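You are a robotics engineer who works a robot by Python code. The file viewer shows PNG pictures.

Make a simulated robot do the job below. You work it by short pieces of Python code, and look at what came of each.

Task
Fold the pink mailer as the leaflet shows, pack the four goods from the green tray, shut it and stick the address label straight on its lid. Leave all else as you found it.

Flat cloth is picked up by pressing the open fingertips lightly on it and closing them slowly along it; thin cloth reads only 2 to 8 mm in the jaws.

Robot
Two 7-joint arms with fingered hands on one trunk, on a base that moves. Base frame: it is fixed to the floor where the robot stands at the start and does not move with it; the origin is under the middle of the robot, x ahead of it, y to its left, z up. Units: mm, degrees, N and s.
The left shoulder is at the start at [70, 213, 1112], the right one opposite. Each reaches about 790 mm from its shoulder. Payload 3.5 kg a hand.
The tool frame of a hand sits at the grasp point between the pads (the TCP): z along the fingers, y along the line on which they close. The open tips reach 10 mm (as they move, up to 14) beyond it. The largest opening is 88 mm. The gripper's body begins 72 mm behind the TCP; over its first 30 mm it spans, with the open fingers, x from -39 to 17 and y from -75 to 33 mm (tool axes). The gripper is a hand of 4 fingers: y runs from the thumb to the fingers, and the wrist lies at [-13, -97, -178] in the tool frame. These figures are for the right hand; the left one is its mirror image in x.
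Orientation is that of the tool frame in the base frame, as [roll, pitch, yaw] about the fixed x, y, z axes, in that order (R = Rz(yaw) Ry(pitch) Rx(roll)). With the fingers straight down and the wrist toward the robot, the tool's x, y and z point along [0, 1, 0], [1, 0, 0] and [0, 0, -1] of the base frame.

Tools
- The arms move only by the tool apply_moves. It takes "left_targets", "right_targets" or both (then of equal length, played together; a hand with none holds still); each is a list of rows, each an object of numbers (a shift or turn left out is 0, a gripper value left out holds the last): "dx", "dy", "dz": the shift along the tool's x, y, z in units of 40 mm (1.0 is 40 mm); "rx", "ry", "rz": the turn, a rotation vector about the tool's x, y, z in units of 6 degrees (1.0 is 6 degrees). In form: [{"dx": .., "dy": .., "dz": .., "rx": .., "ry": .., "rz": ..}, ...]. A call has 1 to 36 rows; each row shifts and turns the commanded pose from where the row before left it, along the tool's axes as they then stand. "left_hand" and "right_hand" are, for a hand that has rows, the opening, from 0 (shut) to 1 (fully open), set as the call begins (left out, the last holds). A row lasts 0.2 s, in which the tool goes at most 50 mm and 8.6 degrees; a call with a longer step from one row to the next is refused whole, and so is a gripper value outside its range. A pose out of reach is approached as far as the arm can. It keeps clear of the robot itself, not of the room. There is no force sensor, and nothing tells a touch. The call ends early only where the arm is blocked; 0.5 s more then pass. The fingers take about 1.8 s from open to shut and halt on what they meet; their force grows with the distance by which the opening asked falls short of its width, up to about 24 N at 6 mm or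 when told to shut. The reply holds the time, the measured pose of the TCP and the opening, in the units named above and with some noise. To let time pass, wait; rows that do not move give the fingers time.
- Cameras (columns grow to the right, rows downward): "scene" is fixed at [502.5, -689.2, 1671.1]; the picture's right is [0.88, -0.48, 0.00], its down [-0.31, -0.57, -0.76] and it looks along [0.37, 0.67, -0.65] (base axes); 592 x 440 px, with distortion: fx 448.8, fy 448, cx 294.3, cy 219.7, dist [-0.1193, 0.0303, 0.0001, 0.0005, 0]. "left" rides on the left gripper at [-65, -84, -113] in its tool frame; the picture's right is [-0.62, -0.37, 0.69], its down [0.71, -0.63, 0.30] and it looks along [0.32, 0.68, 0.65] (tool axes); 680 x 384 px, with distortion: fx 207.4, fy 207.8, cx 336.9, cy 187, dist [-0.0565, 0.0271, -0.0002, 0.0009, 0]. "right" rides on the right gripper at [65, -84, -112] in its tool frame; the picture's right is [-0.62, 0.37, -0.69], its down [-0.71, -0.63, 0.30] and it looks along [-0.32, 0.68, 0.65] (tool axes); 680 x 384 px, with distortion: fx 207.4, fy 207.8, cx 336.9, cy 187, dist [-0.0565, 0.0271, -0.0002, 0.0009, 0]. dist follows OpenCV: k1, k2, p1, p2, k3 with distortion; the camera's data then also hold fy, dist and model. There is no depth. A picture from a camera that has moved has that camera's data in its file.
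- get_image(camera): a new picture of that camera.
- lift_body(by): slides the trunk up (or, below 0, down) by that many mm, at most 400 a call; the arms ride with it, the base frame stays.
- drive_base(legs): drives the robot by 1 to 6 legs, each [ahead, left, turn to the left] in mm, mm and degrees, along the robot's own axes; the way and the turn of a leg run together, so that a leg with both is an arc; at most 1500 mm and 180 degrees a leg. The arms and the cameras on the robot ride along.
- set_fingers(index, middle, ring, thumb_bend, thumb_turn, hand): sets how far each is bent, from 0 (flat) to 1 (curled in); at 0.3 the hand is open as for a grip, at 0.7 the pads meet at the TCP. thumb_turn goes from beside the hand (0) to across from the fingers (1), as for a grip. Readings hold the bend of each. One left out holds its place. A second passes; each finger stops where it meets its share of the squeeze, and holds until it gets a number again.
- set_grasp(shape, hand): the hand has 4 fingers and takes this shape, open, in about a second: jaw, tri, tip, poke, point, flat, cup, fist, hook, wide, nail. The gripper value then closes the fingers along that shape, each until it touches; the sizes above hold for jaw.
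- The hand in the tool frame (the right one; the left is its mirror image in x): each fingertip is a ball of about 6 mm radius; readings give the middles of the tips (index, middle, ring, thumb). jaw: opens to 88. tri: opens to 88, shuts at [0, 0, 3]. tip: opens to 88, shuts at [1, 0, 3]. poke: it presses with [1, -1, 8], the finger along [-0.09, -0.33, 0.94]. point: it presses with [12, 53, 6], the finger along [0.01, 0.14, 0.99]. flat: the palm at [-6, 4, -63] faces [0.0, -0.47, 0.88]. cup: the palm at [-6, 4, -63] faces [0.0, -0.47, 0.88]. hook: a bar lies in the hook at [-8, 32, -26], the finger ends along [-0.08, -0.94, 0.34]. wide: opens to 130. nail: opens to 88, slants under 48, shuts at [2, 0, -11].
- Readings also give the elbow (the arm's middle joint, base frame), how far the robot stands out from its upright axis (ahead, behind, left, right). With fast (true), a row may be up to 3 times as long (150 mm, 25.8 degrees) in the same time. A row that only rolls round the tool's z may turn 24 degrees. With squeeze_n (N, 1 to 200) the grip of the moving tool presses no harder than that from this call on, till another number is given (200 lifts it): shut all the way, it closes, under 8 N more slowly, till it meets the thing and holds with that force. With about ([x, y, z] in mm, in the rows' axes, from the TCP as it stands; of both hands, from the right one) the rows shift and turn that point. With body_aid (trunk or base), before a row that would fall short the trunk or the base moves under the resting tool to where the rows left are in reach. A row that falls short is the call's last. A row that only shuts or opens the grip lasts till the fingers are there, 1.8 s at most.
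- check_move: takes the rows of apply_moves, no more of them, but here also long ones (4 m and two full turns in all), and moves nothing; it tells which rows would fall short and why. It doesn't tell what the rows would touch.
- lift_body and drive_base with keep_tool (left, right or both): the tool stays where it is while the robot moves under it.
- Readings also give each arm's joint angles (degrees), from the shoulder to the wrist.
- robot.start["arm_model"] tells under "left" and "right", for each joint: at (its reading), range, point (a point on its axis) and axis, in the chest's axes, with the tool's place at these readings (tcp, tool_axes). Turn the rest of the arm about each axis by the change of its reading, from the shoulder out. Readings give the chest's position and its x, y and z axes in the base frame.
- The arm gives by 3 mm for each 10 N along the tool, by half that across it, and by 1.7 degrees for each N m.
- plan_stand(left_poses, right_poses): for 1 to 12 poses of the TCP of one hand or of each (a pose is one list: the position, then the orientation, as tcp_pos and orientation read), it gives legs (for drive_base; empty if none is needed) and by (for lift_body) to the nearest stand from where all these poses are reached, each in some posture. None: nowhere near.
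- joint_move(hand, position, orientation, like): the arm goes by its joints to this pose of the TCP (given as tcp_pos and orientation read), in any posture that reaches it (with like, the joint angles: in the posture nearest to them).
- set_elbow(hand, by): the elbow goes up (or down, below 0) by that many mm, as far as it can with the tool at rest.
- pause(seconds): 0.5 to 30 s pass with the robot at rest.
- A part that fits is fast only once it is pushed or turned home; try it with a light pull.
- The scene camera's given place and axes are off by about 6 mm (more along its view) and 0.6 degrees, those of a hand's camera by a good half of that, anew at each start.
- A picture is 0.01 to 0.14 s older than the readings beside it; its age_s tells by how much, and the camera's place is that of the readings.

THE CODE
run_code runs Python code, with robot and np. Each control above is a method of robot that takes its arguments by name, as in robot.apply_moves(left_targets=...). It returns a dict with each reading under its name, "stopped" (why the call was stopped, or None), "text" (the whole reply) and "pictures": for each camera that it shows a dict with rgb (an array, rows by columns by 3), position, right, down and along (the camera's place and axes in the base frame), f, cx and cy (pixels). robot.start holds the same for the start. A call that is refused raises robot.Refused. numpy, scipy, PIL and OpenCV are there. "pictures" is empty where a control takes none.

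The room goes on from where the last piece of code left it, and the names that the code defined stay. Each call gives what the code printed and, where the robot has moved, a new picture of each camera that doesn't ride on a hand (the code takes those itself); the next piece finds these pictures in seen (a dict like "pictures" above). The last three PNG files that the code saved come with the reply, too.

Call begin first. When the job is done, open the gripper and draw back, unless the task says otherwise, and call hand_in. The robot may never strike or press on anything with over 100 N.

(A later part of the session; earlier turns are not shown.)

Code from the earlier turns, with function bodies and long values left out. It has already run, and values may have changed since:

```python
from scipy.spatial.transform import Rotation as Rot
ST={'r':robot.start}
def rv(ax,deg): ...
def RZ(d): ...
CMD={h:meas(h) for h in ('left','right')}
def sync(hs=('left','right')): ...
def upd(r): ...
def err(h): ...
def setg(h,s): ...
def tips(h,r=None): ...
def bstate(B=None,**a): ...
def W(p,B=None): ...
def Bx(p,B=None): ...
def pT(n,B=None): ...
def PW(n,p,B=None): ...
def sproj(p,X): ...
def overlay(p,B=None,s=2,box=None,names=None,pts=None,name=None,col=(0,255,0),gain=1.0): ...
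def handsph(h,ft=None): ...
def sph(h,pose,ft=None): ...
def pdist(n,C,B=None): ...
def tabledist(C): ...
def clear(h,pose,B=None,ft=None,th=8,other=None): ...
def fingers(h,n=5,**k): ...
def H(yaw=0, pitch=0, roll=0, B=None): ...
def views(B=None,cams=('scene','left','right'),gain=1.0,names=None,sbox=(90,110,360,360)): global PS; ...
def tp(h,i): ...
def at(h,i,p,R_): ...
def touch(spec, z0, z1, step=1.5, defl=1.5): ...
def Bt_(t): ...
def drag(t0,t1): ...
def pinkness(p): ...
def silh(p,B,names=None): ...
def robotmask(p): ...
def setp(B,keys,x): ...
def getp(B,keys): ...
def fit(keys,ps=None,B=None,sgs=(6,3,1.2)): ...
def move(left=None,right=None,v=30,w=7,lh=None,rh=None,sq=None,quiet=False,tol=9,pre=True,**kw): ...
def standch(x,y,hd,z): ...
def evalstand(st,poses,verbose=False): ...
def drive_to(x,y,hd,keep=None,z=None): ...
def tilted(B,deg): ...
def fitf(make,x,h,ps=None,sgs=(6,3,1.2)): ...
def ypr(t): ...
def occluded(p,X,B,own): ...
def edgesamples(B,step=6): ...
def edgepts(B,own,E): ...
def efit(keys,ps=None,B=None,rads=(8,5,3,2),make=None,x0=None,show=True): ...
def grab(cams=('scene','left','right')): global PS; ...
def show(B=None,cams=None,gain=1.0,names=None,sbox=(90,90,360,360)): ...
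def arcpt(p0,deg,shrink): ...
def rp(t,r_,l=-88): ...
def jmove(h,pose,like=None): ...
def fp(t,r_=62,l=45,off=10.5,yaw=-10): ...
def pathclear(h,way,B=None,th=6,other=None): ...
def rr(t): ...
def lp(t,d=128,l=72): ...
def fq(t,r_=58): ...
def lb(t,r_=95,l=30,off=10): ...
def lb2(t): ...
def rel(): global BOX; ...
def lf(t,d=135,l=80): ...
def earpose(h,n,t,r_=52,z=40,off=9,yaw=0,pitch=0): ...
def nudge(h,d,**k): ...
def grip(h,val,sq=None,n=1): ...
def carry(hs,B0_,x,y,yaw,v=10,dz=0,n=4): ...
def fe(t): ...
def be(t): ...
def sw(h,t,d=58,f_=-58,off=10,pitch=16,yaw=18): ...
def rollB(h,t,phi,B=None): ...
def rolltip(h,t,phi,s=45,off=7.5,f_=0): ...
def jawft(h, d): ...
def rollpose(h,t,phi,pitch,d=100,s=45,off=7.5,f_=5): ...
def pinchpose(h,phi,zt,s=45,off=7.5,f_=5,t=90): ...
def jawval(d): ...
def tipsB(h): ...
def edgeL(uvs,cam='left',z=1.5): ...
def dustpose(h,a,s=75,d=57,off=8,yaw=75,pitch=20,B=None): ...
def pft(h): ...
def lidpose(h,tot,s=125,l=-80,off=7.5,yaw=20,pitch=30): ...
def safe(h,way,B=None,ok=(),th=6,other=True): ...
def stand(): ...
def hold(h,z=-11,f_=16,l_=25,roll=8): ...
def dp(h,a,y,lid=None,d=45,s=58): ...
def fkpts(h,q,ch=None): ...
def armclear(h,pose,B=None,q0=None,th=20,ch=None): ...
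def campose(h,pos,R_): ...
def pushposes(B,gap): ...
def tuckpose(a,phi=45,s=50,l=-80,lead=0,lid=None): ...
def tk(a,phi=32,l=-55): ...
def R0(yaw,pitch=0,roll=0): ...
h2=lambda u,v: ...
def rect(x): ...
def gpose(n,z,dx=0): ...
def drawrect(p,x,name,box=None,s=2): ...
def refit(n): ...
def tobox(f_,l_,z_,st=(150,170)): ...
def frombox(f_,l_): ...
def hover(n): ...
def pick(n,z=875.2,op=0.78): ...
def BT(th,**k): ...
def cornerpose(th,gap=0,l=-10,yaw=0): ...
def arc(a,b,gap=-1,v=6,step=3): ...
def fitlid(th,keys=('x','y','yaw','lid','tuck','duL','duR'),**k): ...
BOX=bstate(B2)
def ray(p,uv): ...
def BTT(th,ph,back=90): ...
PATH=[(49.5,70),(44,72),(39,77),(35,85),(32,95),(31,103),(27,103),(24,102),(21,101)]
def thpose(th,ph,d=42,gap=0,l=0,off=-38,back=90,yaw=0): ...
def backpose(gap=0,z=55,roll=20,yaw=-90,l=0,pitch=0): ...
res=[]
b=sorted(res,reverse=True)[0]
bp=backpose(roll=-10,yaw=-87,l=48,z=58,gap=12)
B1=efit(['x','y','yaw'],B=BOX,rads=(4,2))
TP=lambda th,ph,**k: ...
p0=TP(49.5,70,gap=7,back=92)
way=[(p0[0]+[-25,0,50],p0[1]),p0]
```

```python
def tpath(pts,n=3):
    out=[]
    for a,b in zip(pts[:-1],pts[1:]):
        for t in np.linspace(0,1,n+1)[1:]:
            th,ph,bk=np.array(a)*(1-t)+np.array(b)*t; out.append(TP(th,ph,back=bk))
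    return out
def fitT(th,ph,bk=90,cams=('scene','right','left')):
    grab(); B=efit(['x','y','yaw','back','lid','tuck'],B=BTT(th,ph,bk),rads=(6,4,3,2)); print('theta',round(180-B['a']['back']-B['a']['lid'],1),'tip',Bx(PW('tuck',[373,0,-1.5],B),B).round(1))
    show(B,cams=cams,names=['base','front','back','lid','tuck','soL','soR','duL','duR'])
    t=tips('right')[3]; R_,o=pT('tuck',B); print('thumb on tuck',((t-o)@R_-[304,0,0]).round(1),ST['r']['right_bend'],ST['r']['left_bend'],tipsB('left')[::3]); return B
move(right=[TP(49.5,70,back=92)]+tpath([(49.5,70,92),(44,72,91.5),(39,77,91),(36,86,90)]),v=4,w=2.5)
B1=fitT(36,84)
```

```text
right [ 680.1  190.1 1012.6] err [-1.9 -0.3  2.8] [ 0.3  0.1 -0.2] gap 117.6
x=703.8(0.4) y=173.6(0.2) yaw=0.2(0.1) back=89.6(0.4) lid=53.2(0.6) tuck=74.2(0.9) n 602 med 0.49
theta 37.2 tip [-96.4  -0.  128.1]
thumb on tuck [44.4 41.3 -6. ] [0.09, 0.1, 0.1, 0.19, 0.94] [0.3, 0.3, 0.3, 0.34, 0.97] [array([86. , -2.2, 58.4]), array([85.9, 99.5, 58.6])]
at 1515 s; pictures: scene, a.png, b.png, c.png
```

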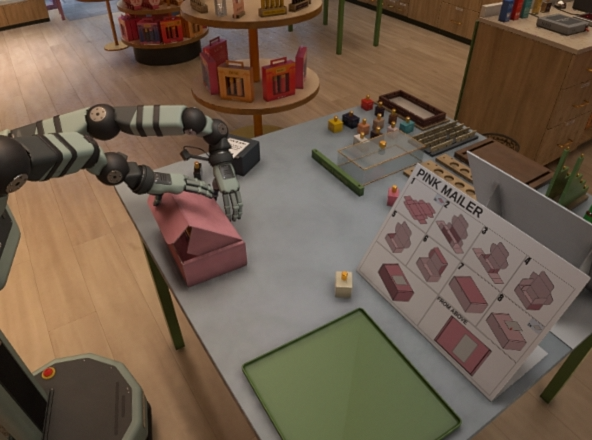

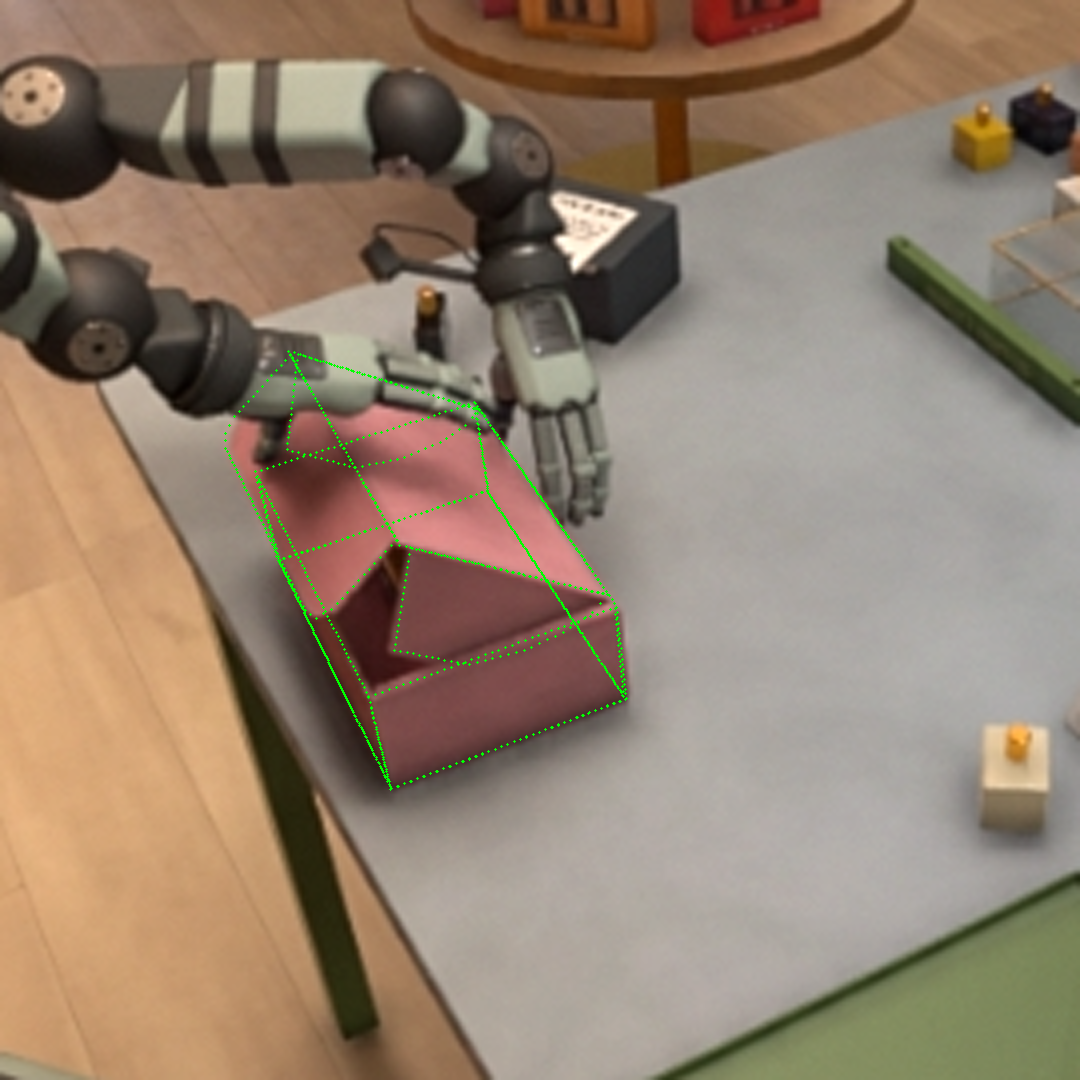

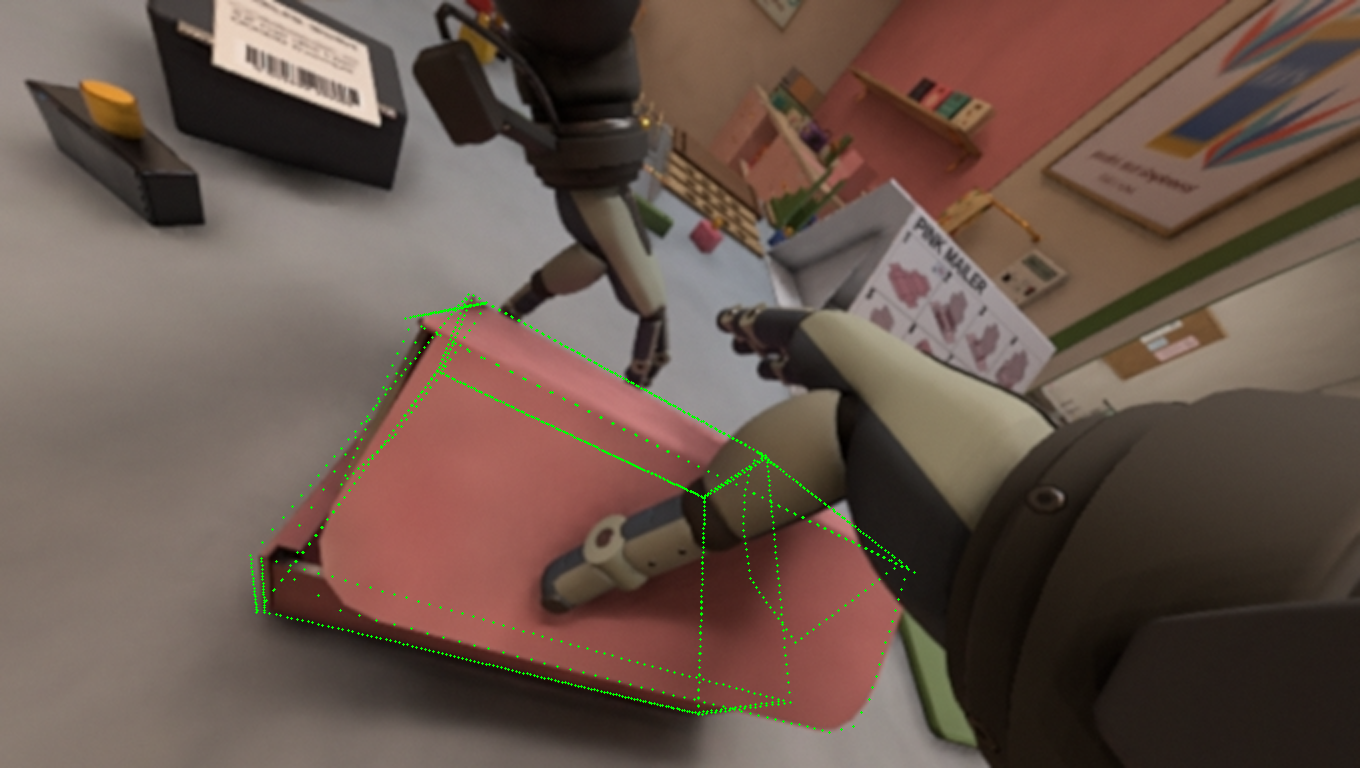

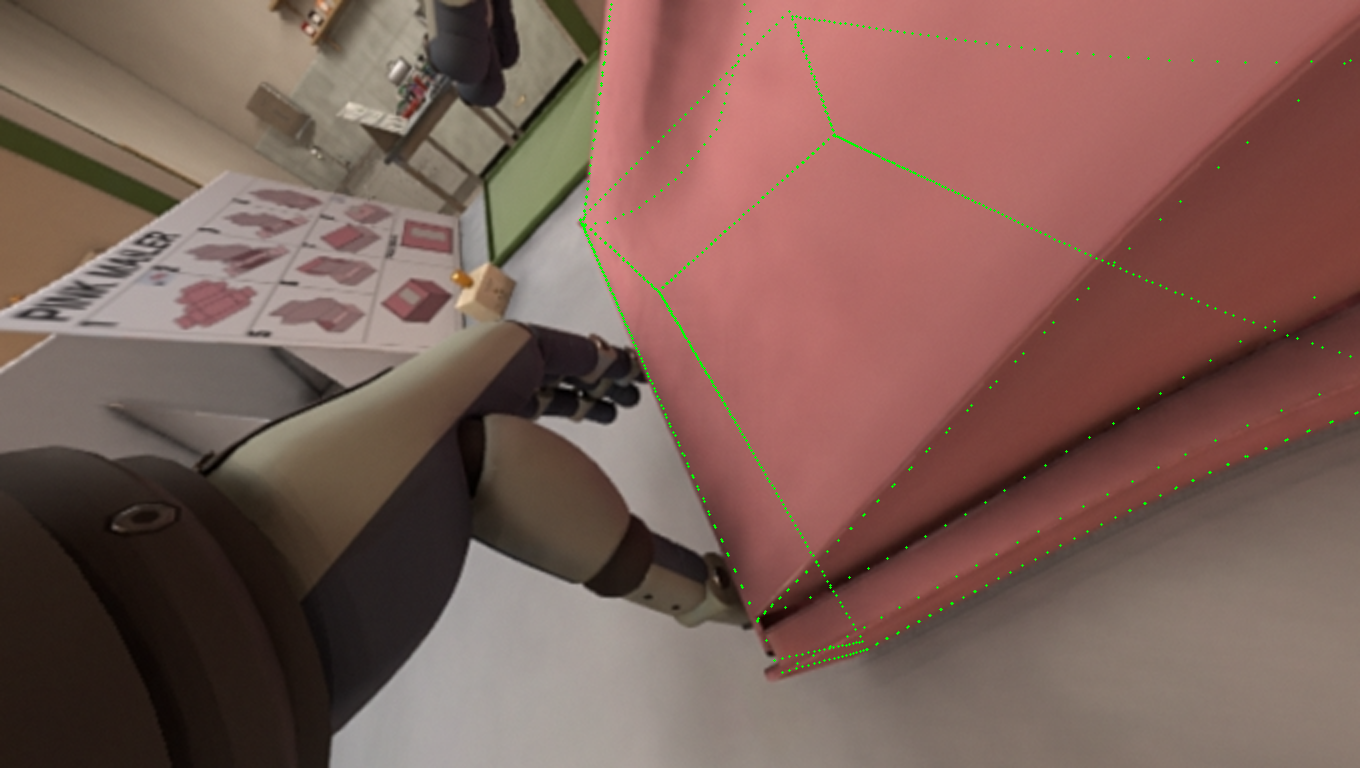

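```python
r=upd(robot.pause(seconds=0.8))
for h in ('left','right'): print(h,r[h+'_bend'],r[h+'_fingertips'],tipsB(h)[::3],err(h))
B1=fitT(37,75)
```

```text
left [0.3, 0.3, 0.3, 0.36, 0.97] [[-5.2, 49.9, 2.1], [10.3, 49.4, 2.9], [23.0, 50.6, -0.1], [-0.2, -49.2, 1.2]] [array([85.9, -2.2, 58.3]), array([85.7, 97. , 58.6])] (array([1.8, 0.6, 0.4]), array([ 0.2, -0.1,  0.1]))
right [0.09, 0.1, 0.1, 0.19, 0.94] [[8.3, 72.4, -10.5], [-8.7, 76.6, -5.7], [-25.9, 72.9, -12.4], [11.3, -60.1, -3.3]] [array([ 44.6,   6.1, 175.8]), array([-79.4,  42.9, 146. ])] (array([-1.8, -0.3,  2.6]), array([ 0.1, -0. , -0.1]))
x=703.8(0.3) y=173.6(0.2) yaw=0.2(0.1) back=89.6(0.4) lid=53.3(0.6) tuck=74.1(1.0) n 606 med 0.48
theta 37.2 tip [-96.4  -0.  128.2]
thumb on tuck [44.7 41.2 -5.6] [0.09, 0.1, 0.1, 0.19, 0.94] [0.3, 0.3, 0.3, 0.36, 0.97] [array([85.9, -2.2, 58.3]), array([85.7, 97. , 58.6])]
at 1520 s; pictures: scene, a.png, b.png, c.png
```

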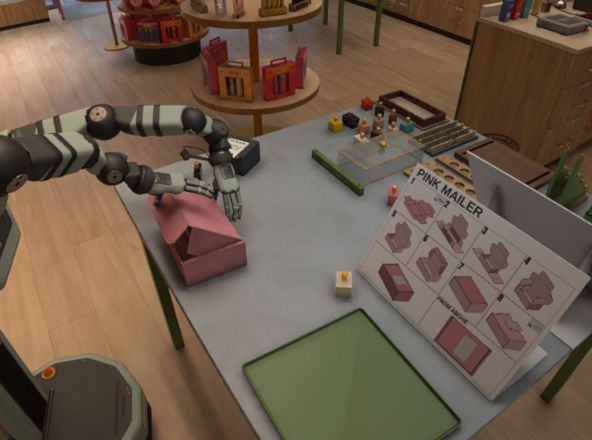

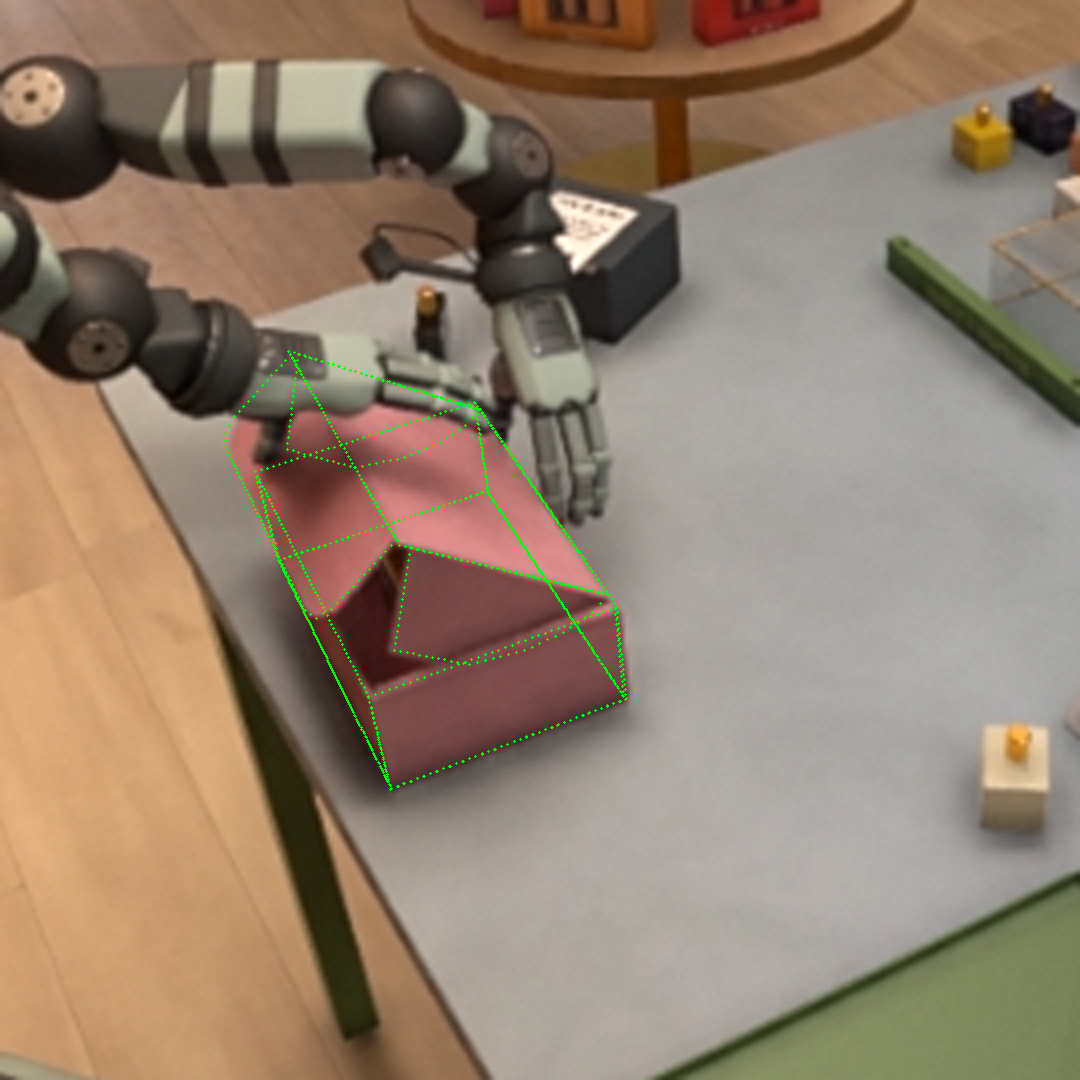

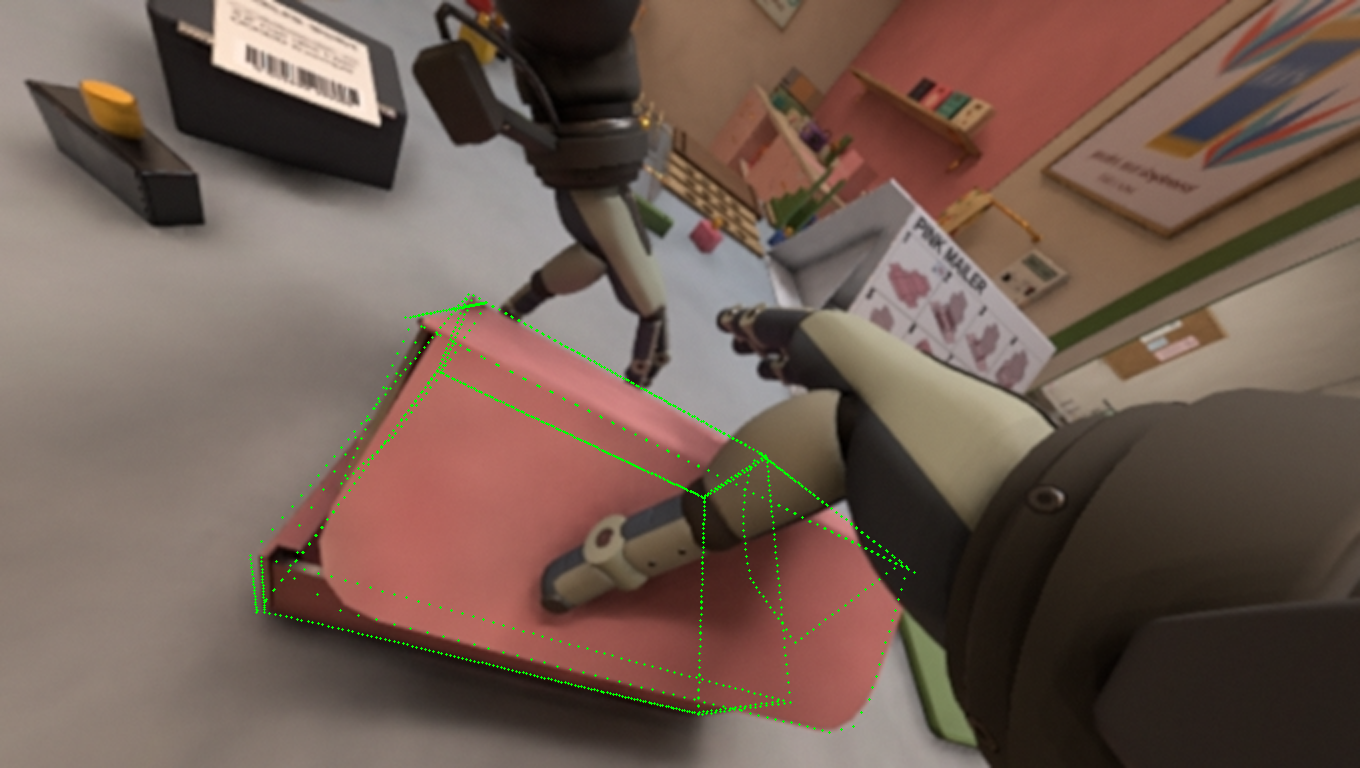

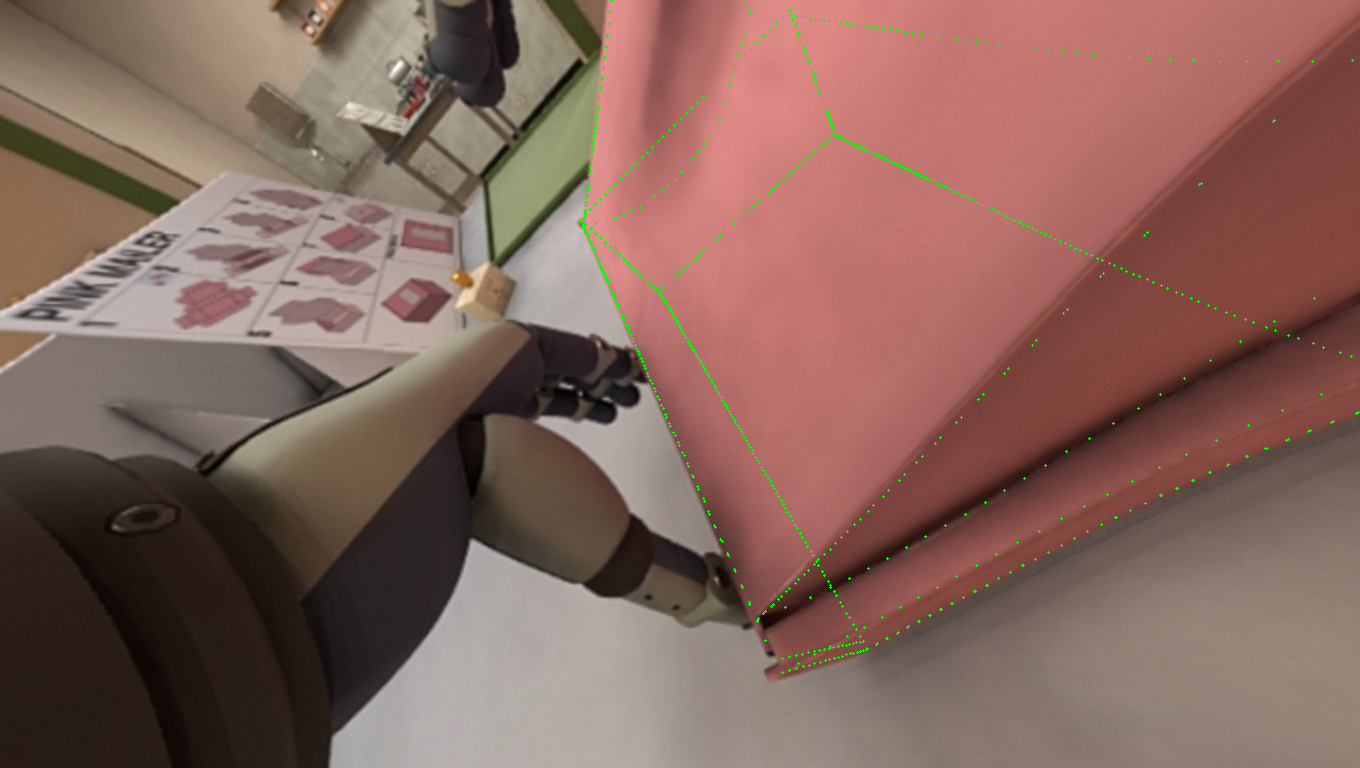

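```python
move(right=tpath([(36,86,90),(39,77,91),(44,72,91.5),(49.5,70,92)],n=2)+[TP(52,70,gap=12,back=92)],v=7,w=4)
p0=CMD['right']; way=[(p0[0]+[-30,0,45],p0[1]),(W([-150,-40,215]),H(10,5))]
print(safe('right',way,th=5)); move(right=way,v=18)
setg('right','flat'); grip('right',1.0,sq=200,n=4); fingers('right',thumb_bend=0.15,thumb_turn=0)
MID=tp('right',1)
def fpose(th,ph,d=41,gap=0,l=25,beta=38,back=90,yaw=10):
    B=BTT(th,ph,back); sg=ph-th; gam=90-sg-beta
    Rt,_=pT('tuck',B); R_=rv(Rt[:,0],0)@H(0,39-gam)
    R_=Rot.from_rotvec(-np.radians(yaw)*Rt[:,0]).as_matrix()@R_
    return at('right',MID,PW('tuck',[304+d,l,-1.5-6-gap],B),R_)
for q in (PATH[0],PATH[3],PATH[-1]):
    ps=fpose(*q); print(q,clear('right',ps,BTT(*q),th=14),Bx(ps[0]+ps[1]@[-13,-97,-178]).round())
bp=CMD['left']
for st in [(150,263,-15,1110),(150,263,-15,1040),(150,263,-15,980),(150,300,-18,1020)]:
    print(st,evalstand(st,[('left',bp)]+[('right',fpose(*q)) for q in (PATH[0],PATH[3],PATH[-1])],verbose=True))
B1=fitT(50,70,92)
```

```text
right [ 690.3  191.3 1044. ] err [-1.3  0.8  1.6] [-0.1 -0.1 -0.3] gap 117.2
{}
right [ 551.9  131.5 1077.1] err [-2.3  0.3  0.6] [-0.  -0.  -0.2] gap 117.2
right gap 0.0 [[9.8, 78.5, -18.4], [-9.1, 87.6, -13.5], [-28.1, 82.3, -19.7], [34.0, 46.0, -39.8]]
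right [0.0, 0.0, 0.0, 0.15, 0.01] [[9.9, 79.6, -18.8], [-8.9, 86.6, -13.8], [-28.1, 82.3, -19.7], [90.9, -33.6, -73.1]]
(49.5, 70) {'tuck': ('middle', -0.1)} [-262.  -14.  320.]
(35, 85) {'tuck': ('middle', -0.1)} [-319.  -14.  156.]
(21, 101) {'front': ('ring', 8.0), 'tuck': ('middle', -0.1)} [-295.  -14.  -13.]
left [ 100.7   10.3   51.8   29.7   40.3  -67.1 -105.9] 0.0 10
right [146.9   9.9  64.  126.9  44.3   9.   14.1] 0.0 17
right [129.9 -22.   51.6 135.2  83.   61.2  67.9] 10.4 1
right [101.2 -22.   21.9 112.4   8.  114.   -8.1] 4.8 1
(150, 263, -15, 1110) -10.365105854148805
left [ 107.7    8.5   46.8   27.6   39.3  -75.3 -100.9] 0.0 8
right [154.1  13.8  67.6 121.2  45.7  -4.5  10.3] 0.0 16
right [151.  -19.2  56.4 140.3  66.4  51.7  60.9] 0.0 4
right [106.3  -8.2  39.8 122.1  29.5 114.   -5.1] 0.0 1
(150, 263, -15, 1040) 1.0000000000002416
left [111.6   6.   40.7  21.9  30.8 -84.9 -90.6] 0.0 2
right [158.9  15.3  69.6 113.5  47.5 -15.4   5.8] 0.0 11
right [156.4  -2.4  62.9 140.   57.2  41.9  39.5] 0.0 4
right [108.3   3.1  54.8 128.9  42.2 109.4  -8.4] 0.0 6
(150, 263, -15, 980) 1.897569894874323
left [109.3   7.7  46.5  26.3  39.6 -75.6 -97.5] 0.0 6
right [154.5  18.4  66.6 119.3  44.1  -8.1   2.8] 0.0 15
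right [147.   -1.1  56.9 141.6  55.3  54.5  34.2] 0.0 2
right [107.5  -2.7  44.  124.5  46.2 112.6   6.8] 0.0 2
(150, 300, -18, 1020) 2.425424447815516
x=704.8(0.5) y=173.7(0.2) yaw=0.2(0.2) back=90.6(0.4) lid=41.0(0.6) tuck=69.0(2.1) n 758 med 0.43
theta 48.4 tip [-87.1   0.  166.9]
thumb on tuck [ 140.1   41.6 -155.8] [0.0, 0.0, 0.0, 0.15, 0.01] [0.3, 0.3, 0.3, 0.38, 0.97] [array([84.1, -0.9, 58.4]), array([83.8, 95.8, 59.5])]
at 1538 s; pictures: scene, a.png, b.png, c.png
```

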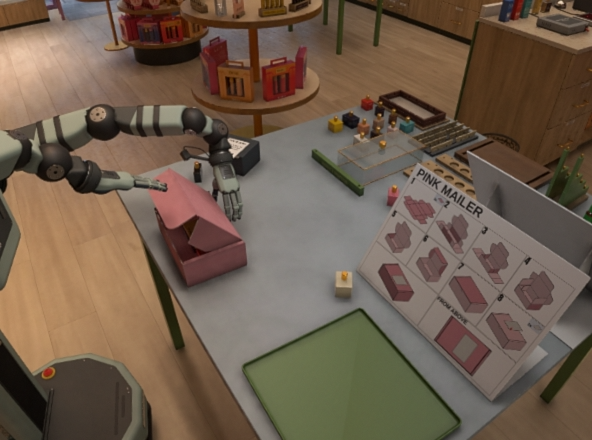

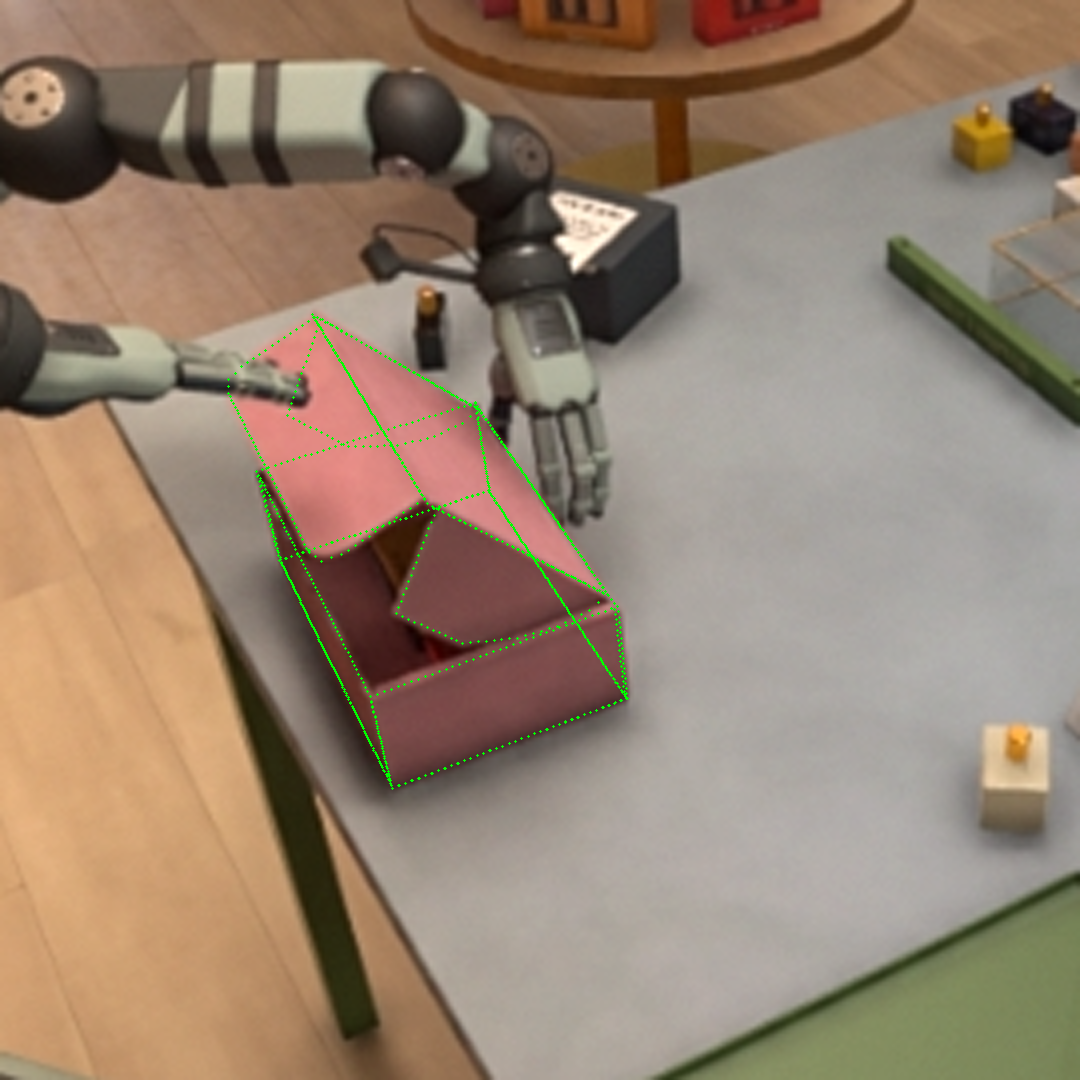

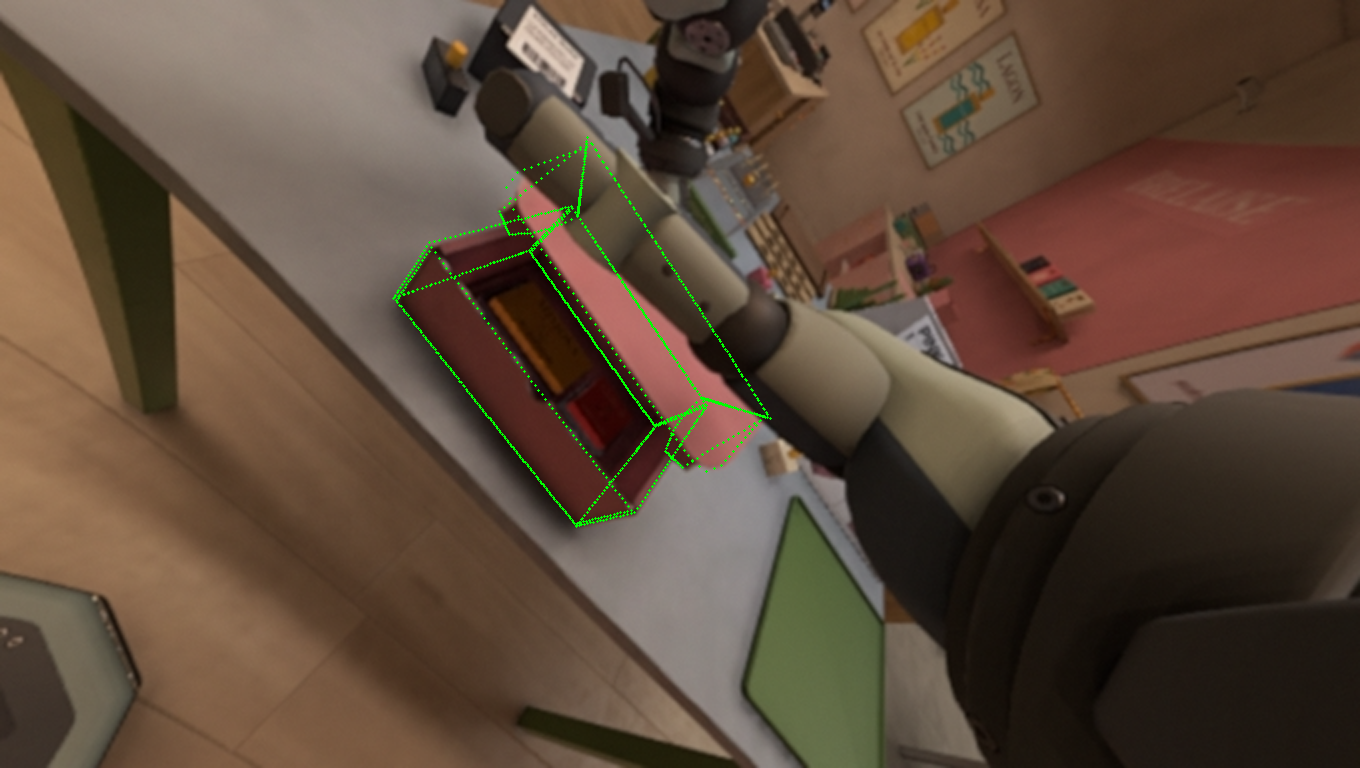

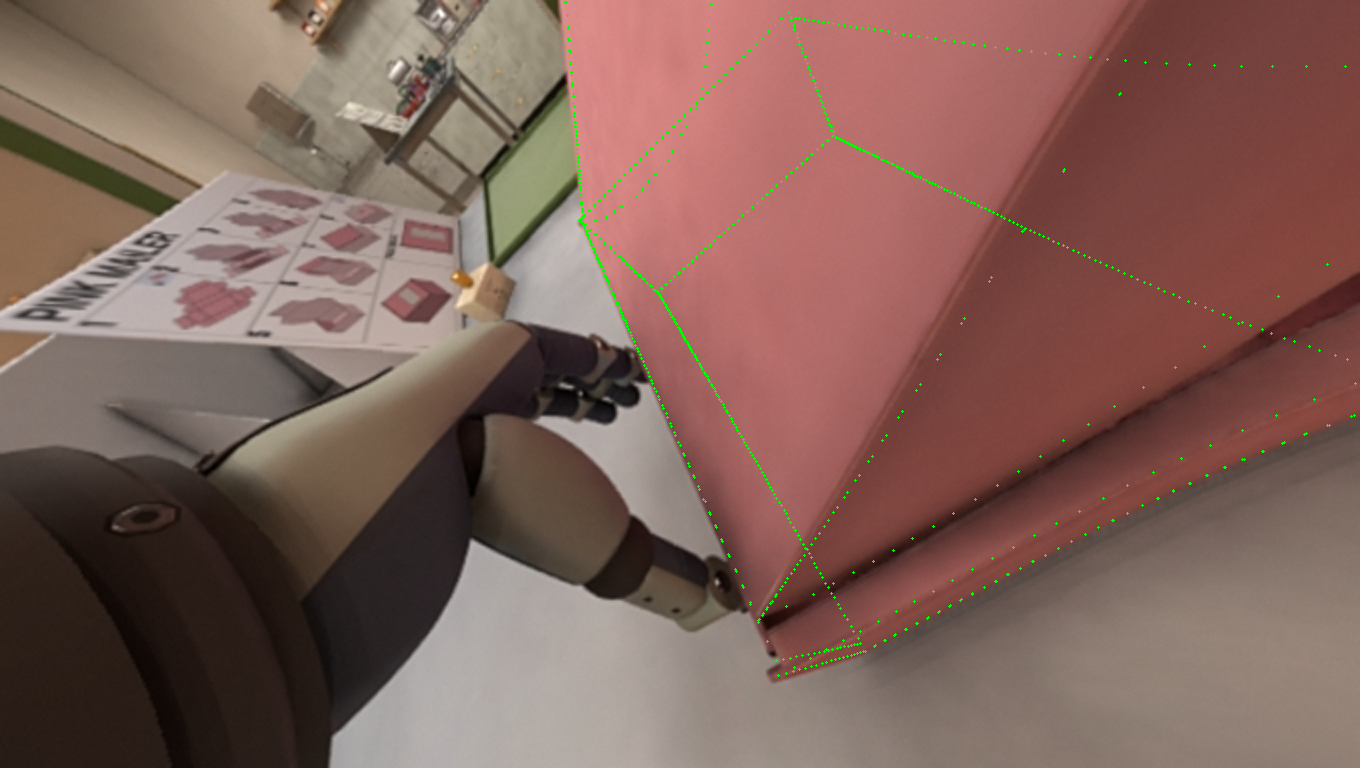

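```python
BOX=bstate(B1); 
def FP(th,ph,yaw=20,**k):
    sg=ph-th; return fpose(th,ph,beta=np.interp(sg,[20,50,80],[50,42,30]),yaw=yaw,**k)
import time; t0=time.time(); res=[]
for hd in (-15,-25,-35):
  for x in (70,100,130,160):
    for y in (240,310,380):
      for z in (1000,1080):
        st=(x,y,hd,z); w=evalstand(st,[('left',bp)])
        if w<8: continue
        for yw in (10,28):
            w2=evalstand(st,[('right',FP(*q,yaw=yw)) for q in (PATH[0],PATH[3],PATH[-1])])
            res.append((round(min(w,w2)),round(w),round(w2),st,yw))
print(time.time()-t0)
for r in sorted(res,reverse=True)[:12]: print(r)
b=sorted(res,reverse=True)[0]
evalstand(b[3],[('left',bp)]+[('right',FP(*q,yaw=b[4])) for q in (PATH[0],PATH[3],PATH[-1])],verbose=True)
```

```text
81.62100386619568
(24, 33, 24, (130, 310, -35, 1080), 28)
(22, 23, 22, (130, 310, -35, 1000), 28)
(20, 36, 20, (160, 380, -35, 1080), 28)
(19, 35, 19, (160, 310, -35, 1080), 28)
(18, 18, 27, (130, 380, -35, 1080), 28)
(17, 20, 17, (160, 240, -35, 1000), 28)
(16, 26, 16, (160, 380, -35, 1000), 28)
(16, 22, 16, (130, 240, -35, 1000), 28)
(16, 16, 16, (130, 240, -25, 1000), 28)
(15, 24, 15, (160, 310, -35, 1000), 28)
(12, 14, 12, (100, 240, -35, 1000), 28)
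(12, 12, 25, (100, 310, -35, 1080), 28)
left [ 111.4   40.8   56.8   52.6   51.3  -52.3 -108.2] 0.0 33
right [128.2  11.6  65.6 115.6  16.   18.7 -13.9] 0.0 28
right [104.   13.2  50.9 118.4 -30.2  39.3 -70.2] 0.0 26
right [  82.7    8.    43.5   98.8  -60.3   23.  -103.3] 0.0 24
at 1538 s; pictures: none, as the robot has not moved
```

```python
nudge('left',RZ(BOX['yaw'])@[16,0,6],v=6); grip('left',1.0,sq=200,n=3)
move(right=(W([-150,-50,200]),H(20,10)),v=16)
drive_to(132,310,-34,keep='both',z=1075)
FT=np.array(ST['r']['right_fingertips'])[:3]; print(FT)
def FP(th,ph,d=42,gap=0,l=22,back=90,yaw=22):
    B=BTT(th,ph,back); sg=ph-th; beta=np.interp(sg,[20,50,80],[50,42,32]); gam=90-sg-beta
    Rt,_=pT('tuck',B); R_=Rot.from_rotvec(-np.radians(yaw)*Rt[:,0]).as_matrix()@H(0,39-gam)
    X=FT@R_.T@Rt; c=np.array([X[2,0],(X[1,1]+X[2,1])/2,X[:,2].max()])
    return (PW('tuck',np.array([304+d,l,-1.5-6-gap])-c,B),R_)
for q in PATH:
    ps=FP(*q); Rt,o=pT('tuck',BTT(*q)); print(q,clear('right',ps,BTT(*q),th=14),(((FT@ps[1].T+ps[0])-o)@Rt-[304,0,0]).round(1).tolist())
print(evalstand(stand(),[('right',FP(*q)) for q in PATH],verbose=True))
```

```text
left [807.5 221.1 928.5] err [1.  0.9 1.8] [ 0.2 -0.1 -0.2] gap 80.9
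left gap 81.0 [[-5.2, 49.9, 2.1], [10.3, 49.4, 2.9], [23.0, 50.6, -0.1], [0.4, -51.1, 0.8]]
right [ 552.   123.6 1064.2] err [-2.9  0.3  2.7] [ 0.2 -0.2 -0.1] gap 134.4
 [135.6, 313.8, -34.0] [137.2, 313.4, 1076.5] [('left', array([ 1.5,  2.6, -0.1])), ('right', array([0.3, 3.3, 0.9]))]
[[  9.9  79.6 -18.8]
 [ -7.9  89.2 -15.2]
 [-28.1  82.3 -19.7]]
(49.5, 70) {'tuck': ('ring', -0.1)} [[44.7, 47.3, -21.0], [35.2, 32.2, -10.8], [42.0, 11.8, -7.5]]
(44, 72) {'tuck': ('ring', -0.1)} [[44.7, 47.2, -21.0], [35.4, 32.3, -10.6], [42.0, 11.7, -7.5]]
(39, 77) {'tuck': ('ring', -0.1)} [[44.8, 47.1, -21.2], [35.6, 32.3, -10.3], [42.0, 11.7, -7.5]]
(35, 85) {'tuck': ('ring', -0.1)} [[44.8, 47.0, -21.3], [35.9, 32.4, -9.9], [42.0, 11.6, -7.5]]
(32, 95) {'tuck': ('ring', -0.1)} [[44.8, 46.8, -21.5], [36.3, 32.5, -9.5], [42.0, 11.5, -7.5]]
(31, 103) {'tuck': ('ring', -0.1)} [[44.8, 46.7, -21.6], [36.6, 32.5, -9.3], [42.0, 11.5, -7.5]]
(27, 103) {'tuck': ('ring', -0.1)} [[44.8, 46.7, -21.7], [36.8, 32.6, -9.1], [42.0, 11.4, -7.5]]
(24, 102) {'tuck': ('ring', -0.1)} [[44.8, 46.7, -21.7], [36.9, 32.6, -9.1], [42.0, 11.4, -7.5]]
(21, 101) {'front': ('ring', 8.2), 'tuck': ('ring', -0.1)} [[44.8, 46.6, -21.8], [36.9, 32.6, -9.0], [42.0, 11.4, -7.5]]
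right [131.1  10.   69.  116.8  25.7  20.1  -9.8] 0.0 27
right [127.   10.9  65.9 121.7  19.9  31.9 -16.5] 0.0 22
right [119.9  11.4  59.7 124.4   4.8  44.3 -33.7] 0.0 20
right [109.7   9.8  49.1 122.6 -28.1  50.5 -66.4] 0.0 21
right [ 97.7   7.2  43.2 115.7 -54.1  45.8 -94. ] 0.0 28
right [  91.5    5.1   41.2  108.9  -63.6   40.4 -103.4] 0.0 20
right [  87.6    4.1   39.8  105.4  -68.2   37.2 -107.7] 0.0 16
right [  85.3    3.6   39.   103.2  -70.5   35.4 -109.7] 0.0 14
right [  83.     3.    38.3  100.8  -72.4   33.6 -111.2] 0.0 12
11.575282441904562
at 1550 s; pictures: scene
```

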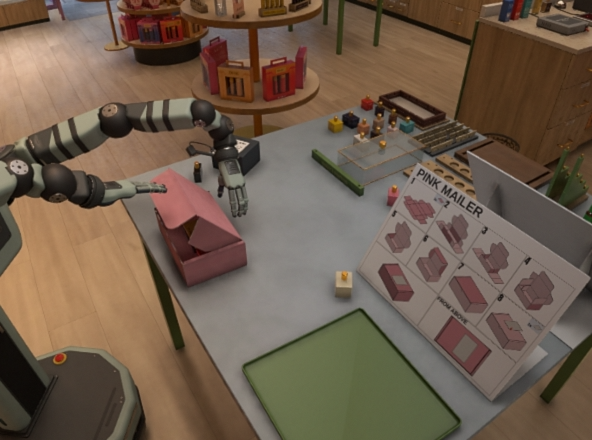

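```python
bp=backpose(roll=-12,yaw=-87,l=36,z=58,gap=10); print(safe('left',[bp,backpose(roll=-12,yaw=-87,l=36,z=58,gap=0)],ok=('back','lid'),th=8))
move(left=bp,v=8); sync(['left']); move(left=backpose(roll=-12,yaw=-87,l=36,z=58,gap=-0.5),v=5); print(tipsB('left'))
p0=FP(48.5,69.5,gap=7,back=90.6)
way=[(p0[0]+[-15,0,30],p0[1]),p0]
print(safe('right',way,th=5)); 
move(right=way[0],v=16); sync(['right']); move(right=p0,v=8)
def fitT(th,ph,bk=90,cams=('scene','right','left')):
    upd(robot.pause(seconds=0.5)); grab(); B=efit(['x','y','yaw','back','lid','tuck'],B=BTT(th,ph,bk),rads=(6,4,3,2)); print('theta',round(180-B['a']['back']-B['a']['lid'],1),'tip',Bx(PW('tuck',[373,0,-1.5],B),B).round(1))
    show(B,cams=cams,names=['base','front','back','lid','tuck','soL','soR','duL','duR'])
    t=tips('right')[1:3]; R_,o=pT('tuck',B); print('on tuck',((t-o)@R_-[304,0,0]).round(1),ST['r']['right_bend'],ST['r']['left_bend'],tipsB('left')[::3],err('right')); return B
B1=fitT(48.5,69.5,90.6)
```

```text
{'back': ('index', 1.0, 0.6666666666666666), 'lid': ('index', 3.2, 0.6666666666666666)}
left [803.4 208.  921.6] err [ 0.8 -1.5  1.2] [-0.1 -0.3  0.3] gap 81.0
left [789.5 211.3 920.5] err [-2.6  1.8  0.1] [ 0.2  0.2 -0.3] gap 81.0
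[array([ 81.7, -12.8,  57.9]), array([ 96.6, -11.5,  53.8]), array([109.7, -12.1,  54.1]), array([82.7, 88.4, 58.3])]
{}
right [ 547.4  216.8 1043.8] err [-0.9 -1.  -0.7] [-0.2 -0.   0.2] gap 134.4
right [ 562.9  217.7 1017.7] err [-0.4 -0.1  3.2] [ 0.3 -0.  -0.2] gap 134.4
x=704.6(0.5) y=174.2(0.1) yaw=0.1(0.2) back=91.3(0.5) lid=39.2(0.7) tuck=70.7(2.4) n 682 med 0.5
theta 49.5 tip [-85.8   0.  168. ]
on tuck [[ 35.9  31.  -19.6]
 [ 42.8  10.6 -16.3]] [0.0, 0.0, 0.0, 0.15, 0.02] [0.3, 0.3, 0.3, 0.34, 0.97] [array([ 81.9, -12.9,  58. ]), array([82.9, 88.3, 58.4])] (array([-0.4, -0. ,  3.1]), array([ 0.3, -0. , -0.2]))
at 1563 s; pictures: scene, a.png, b.png, c.png
```

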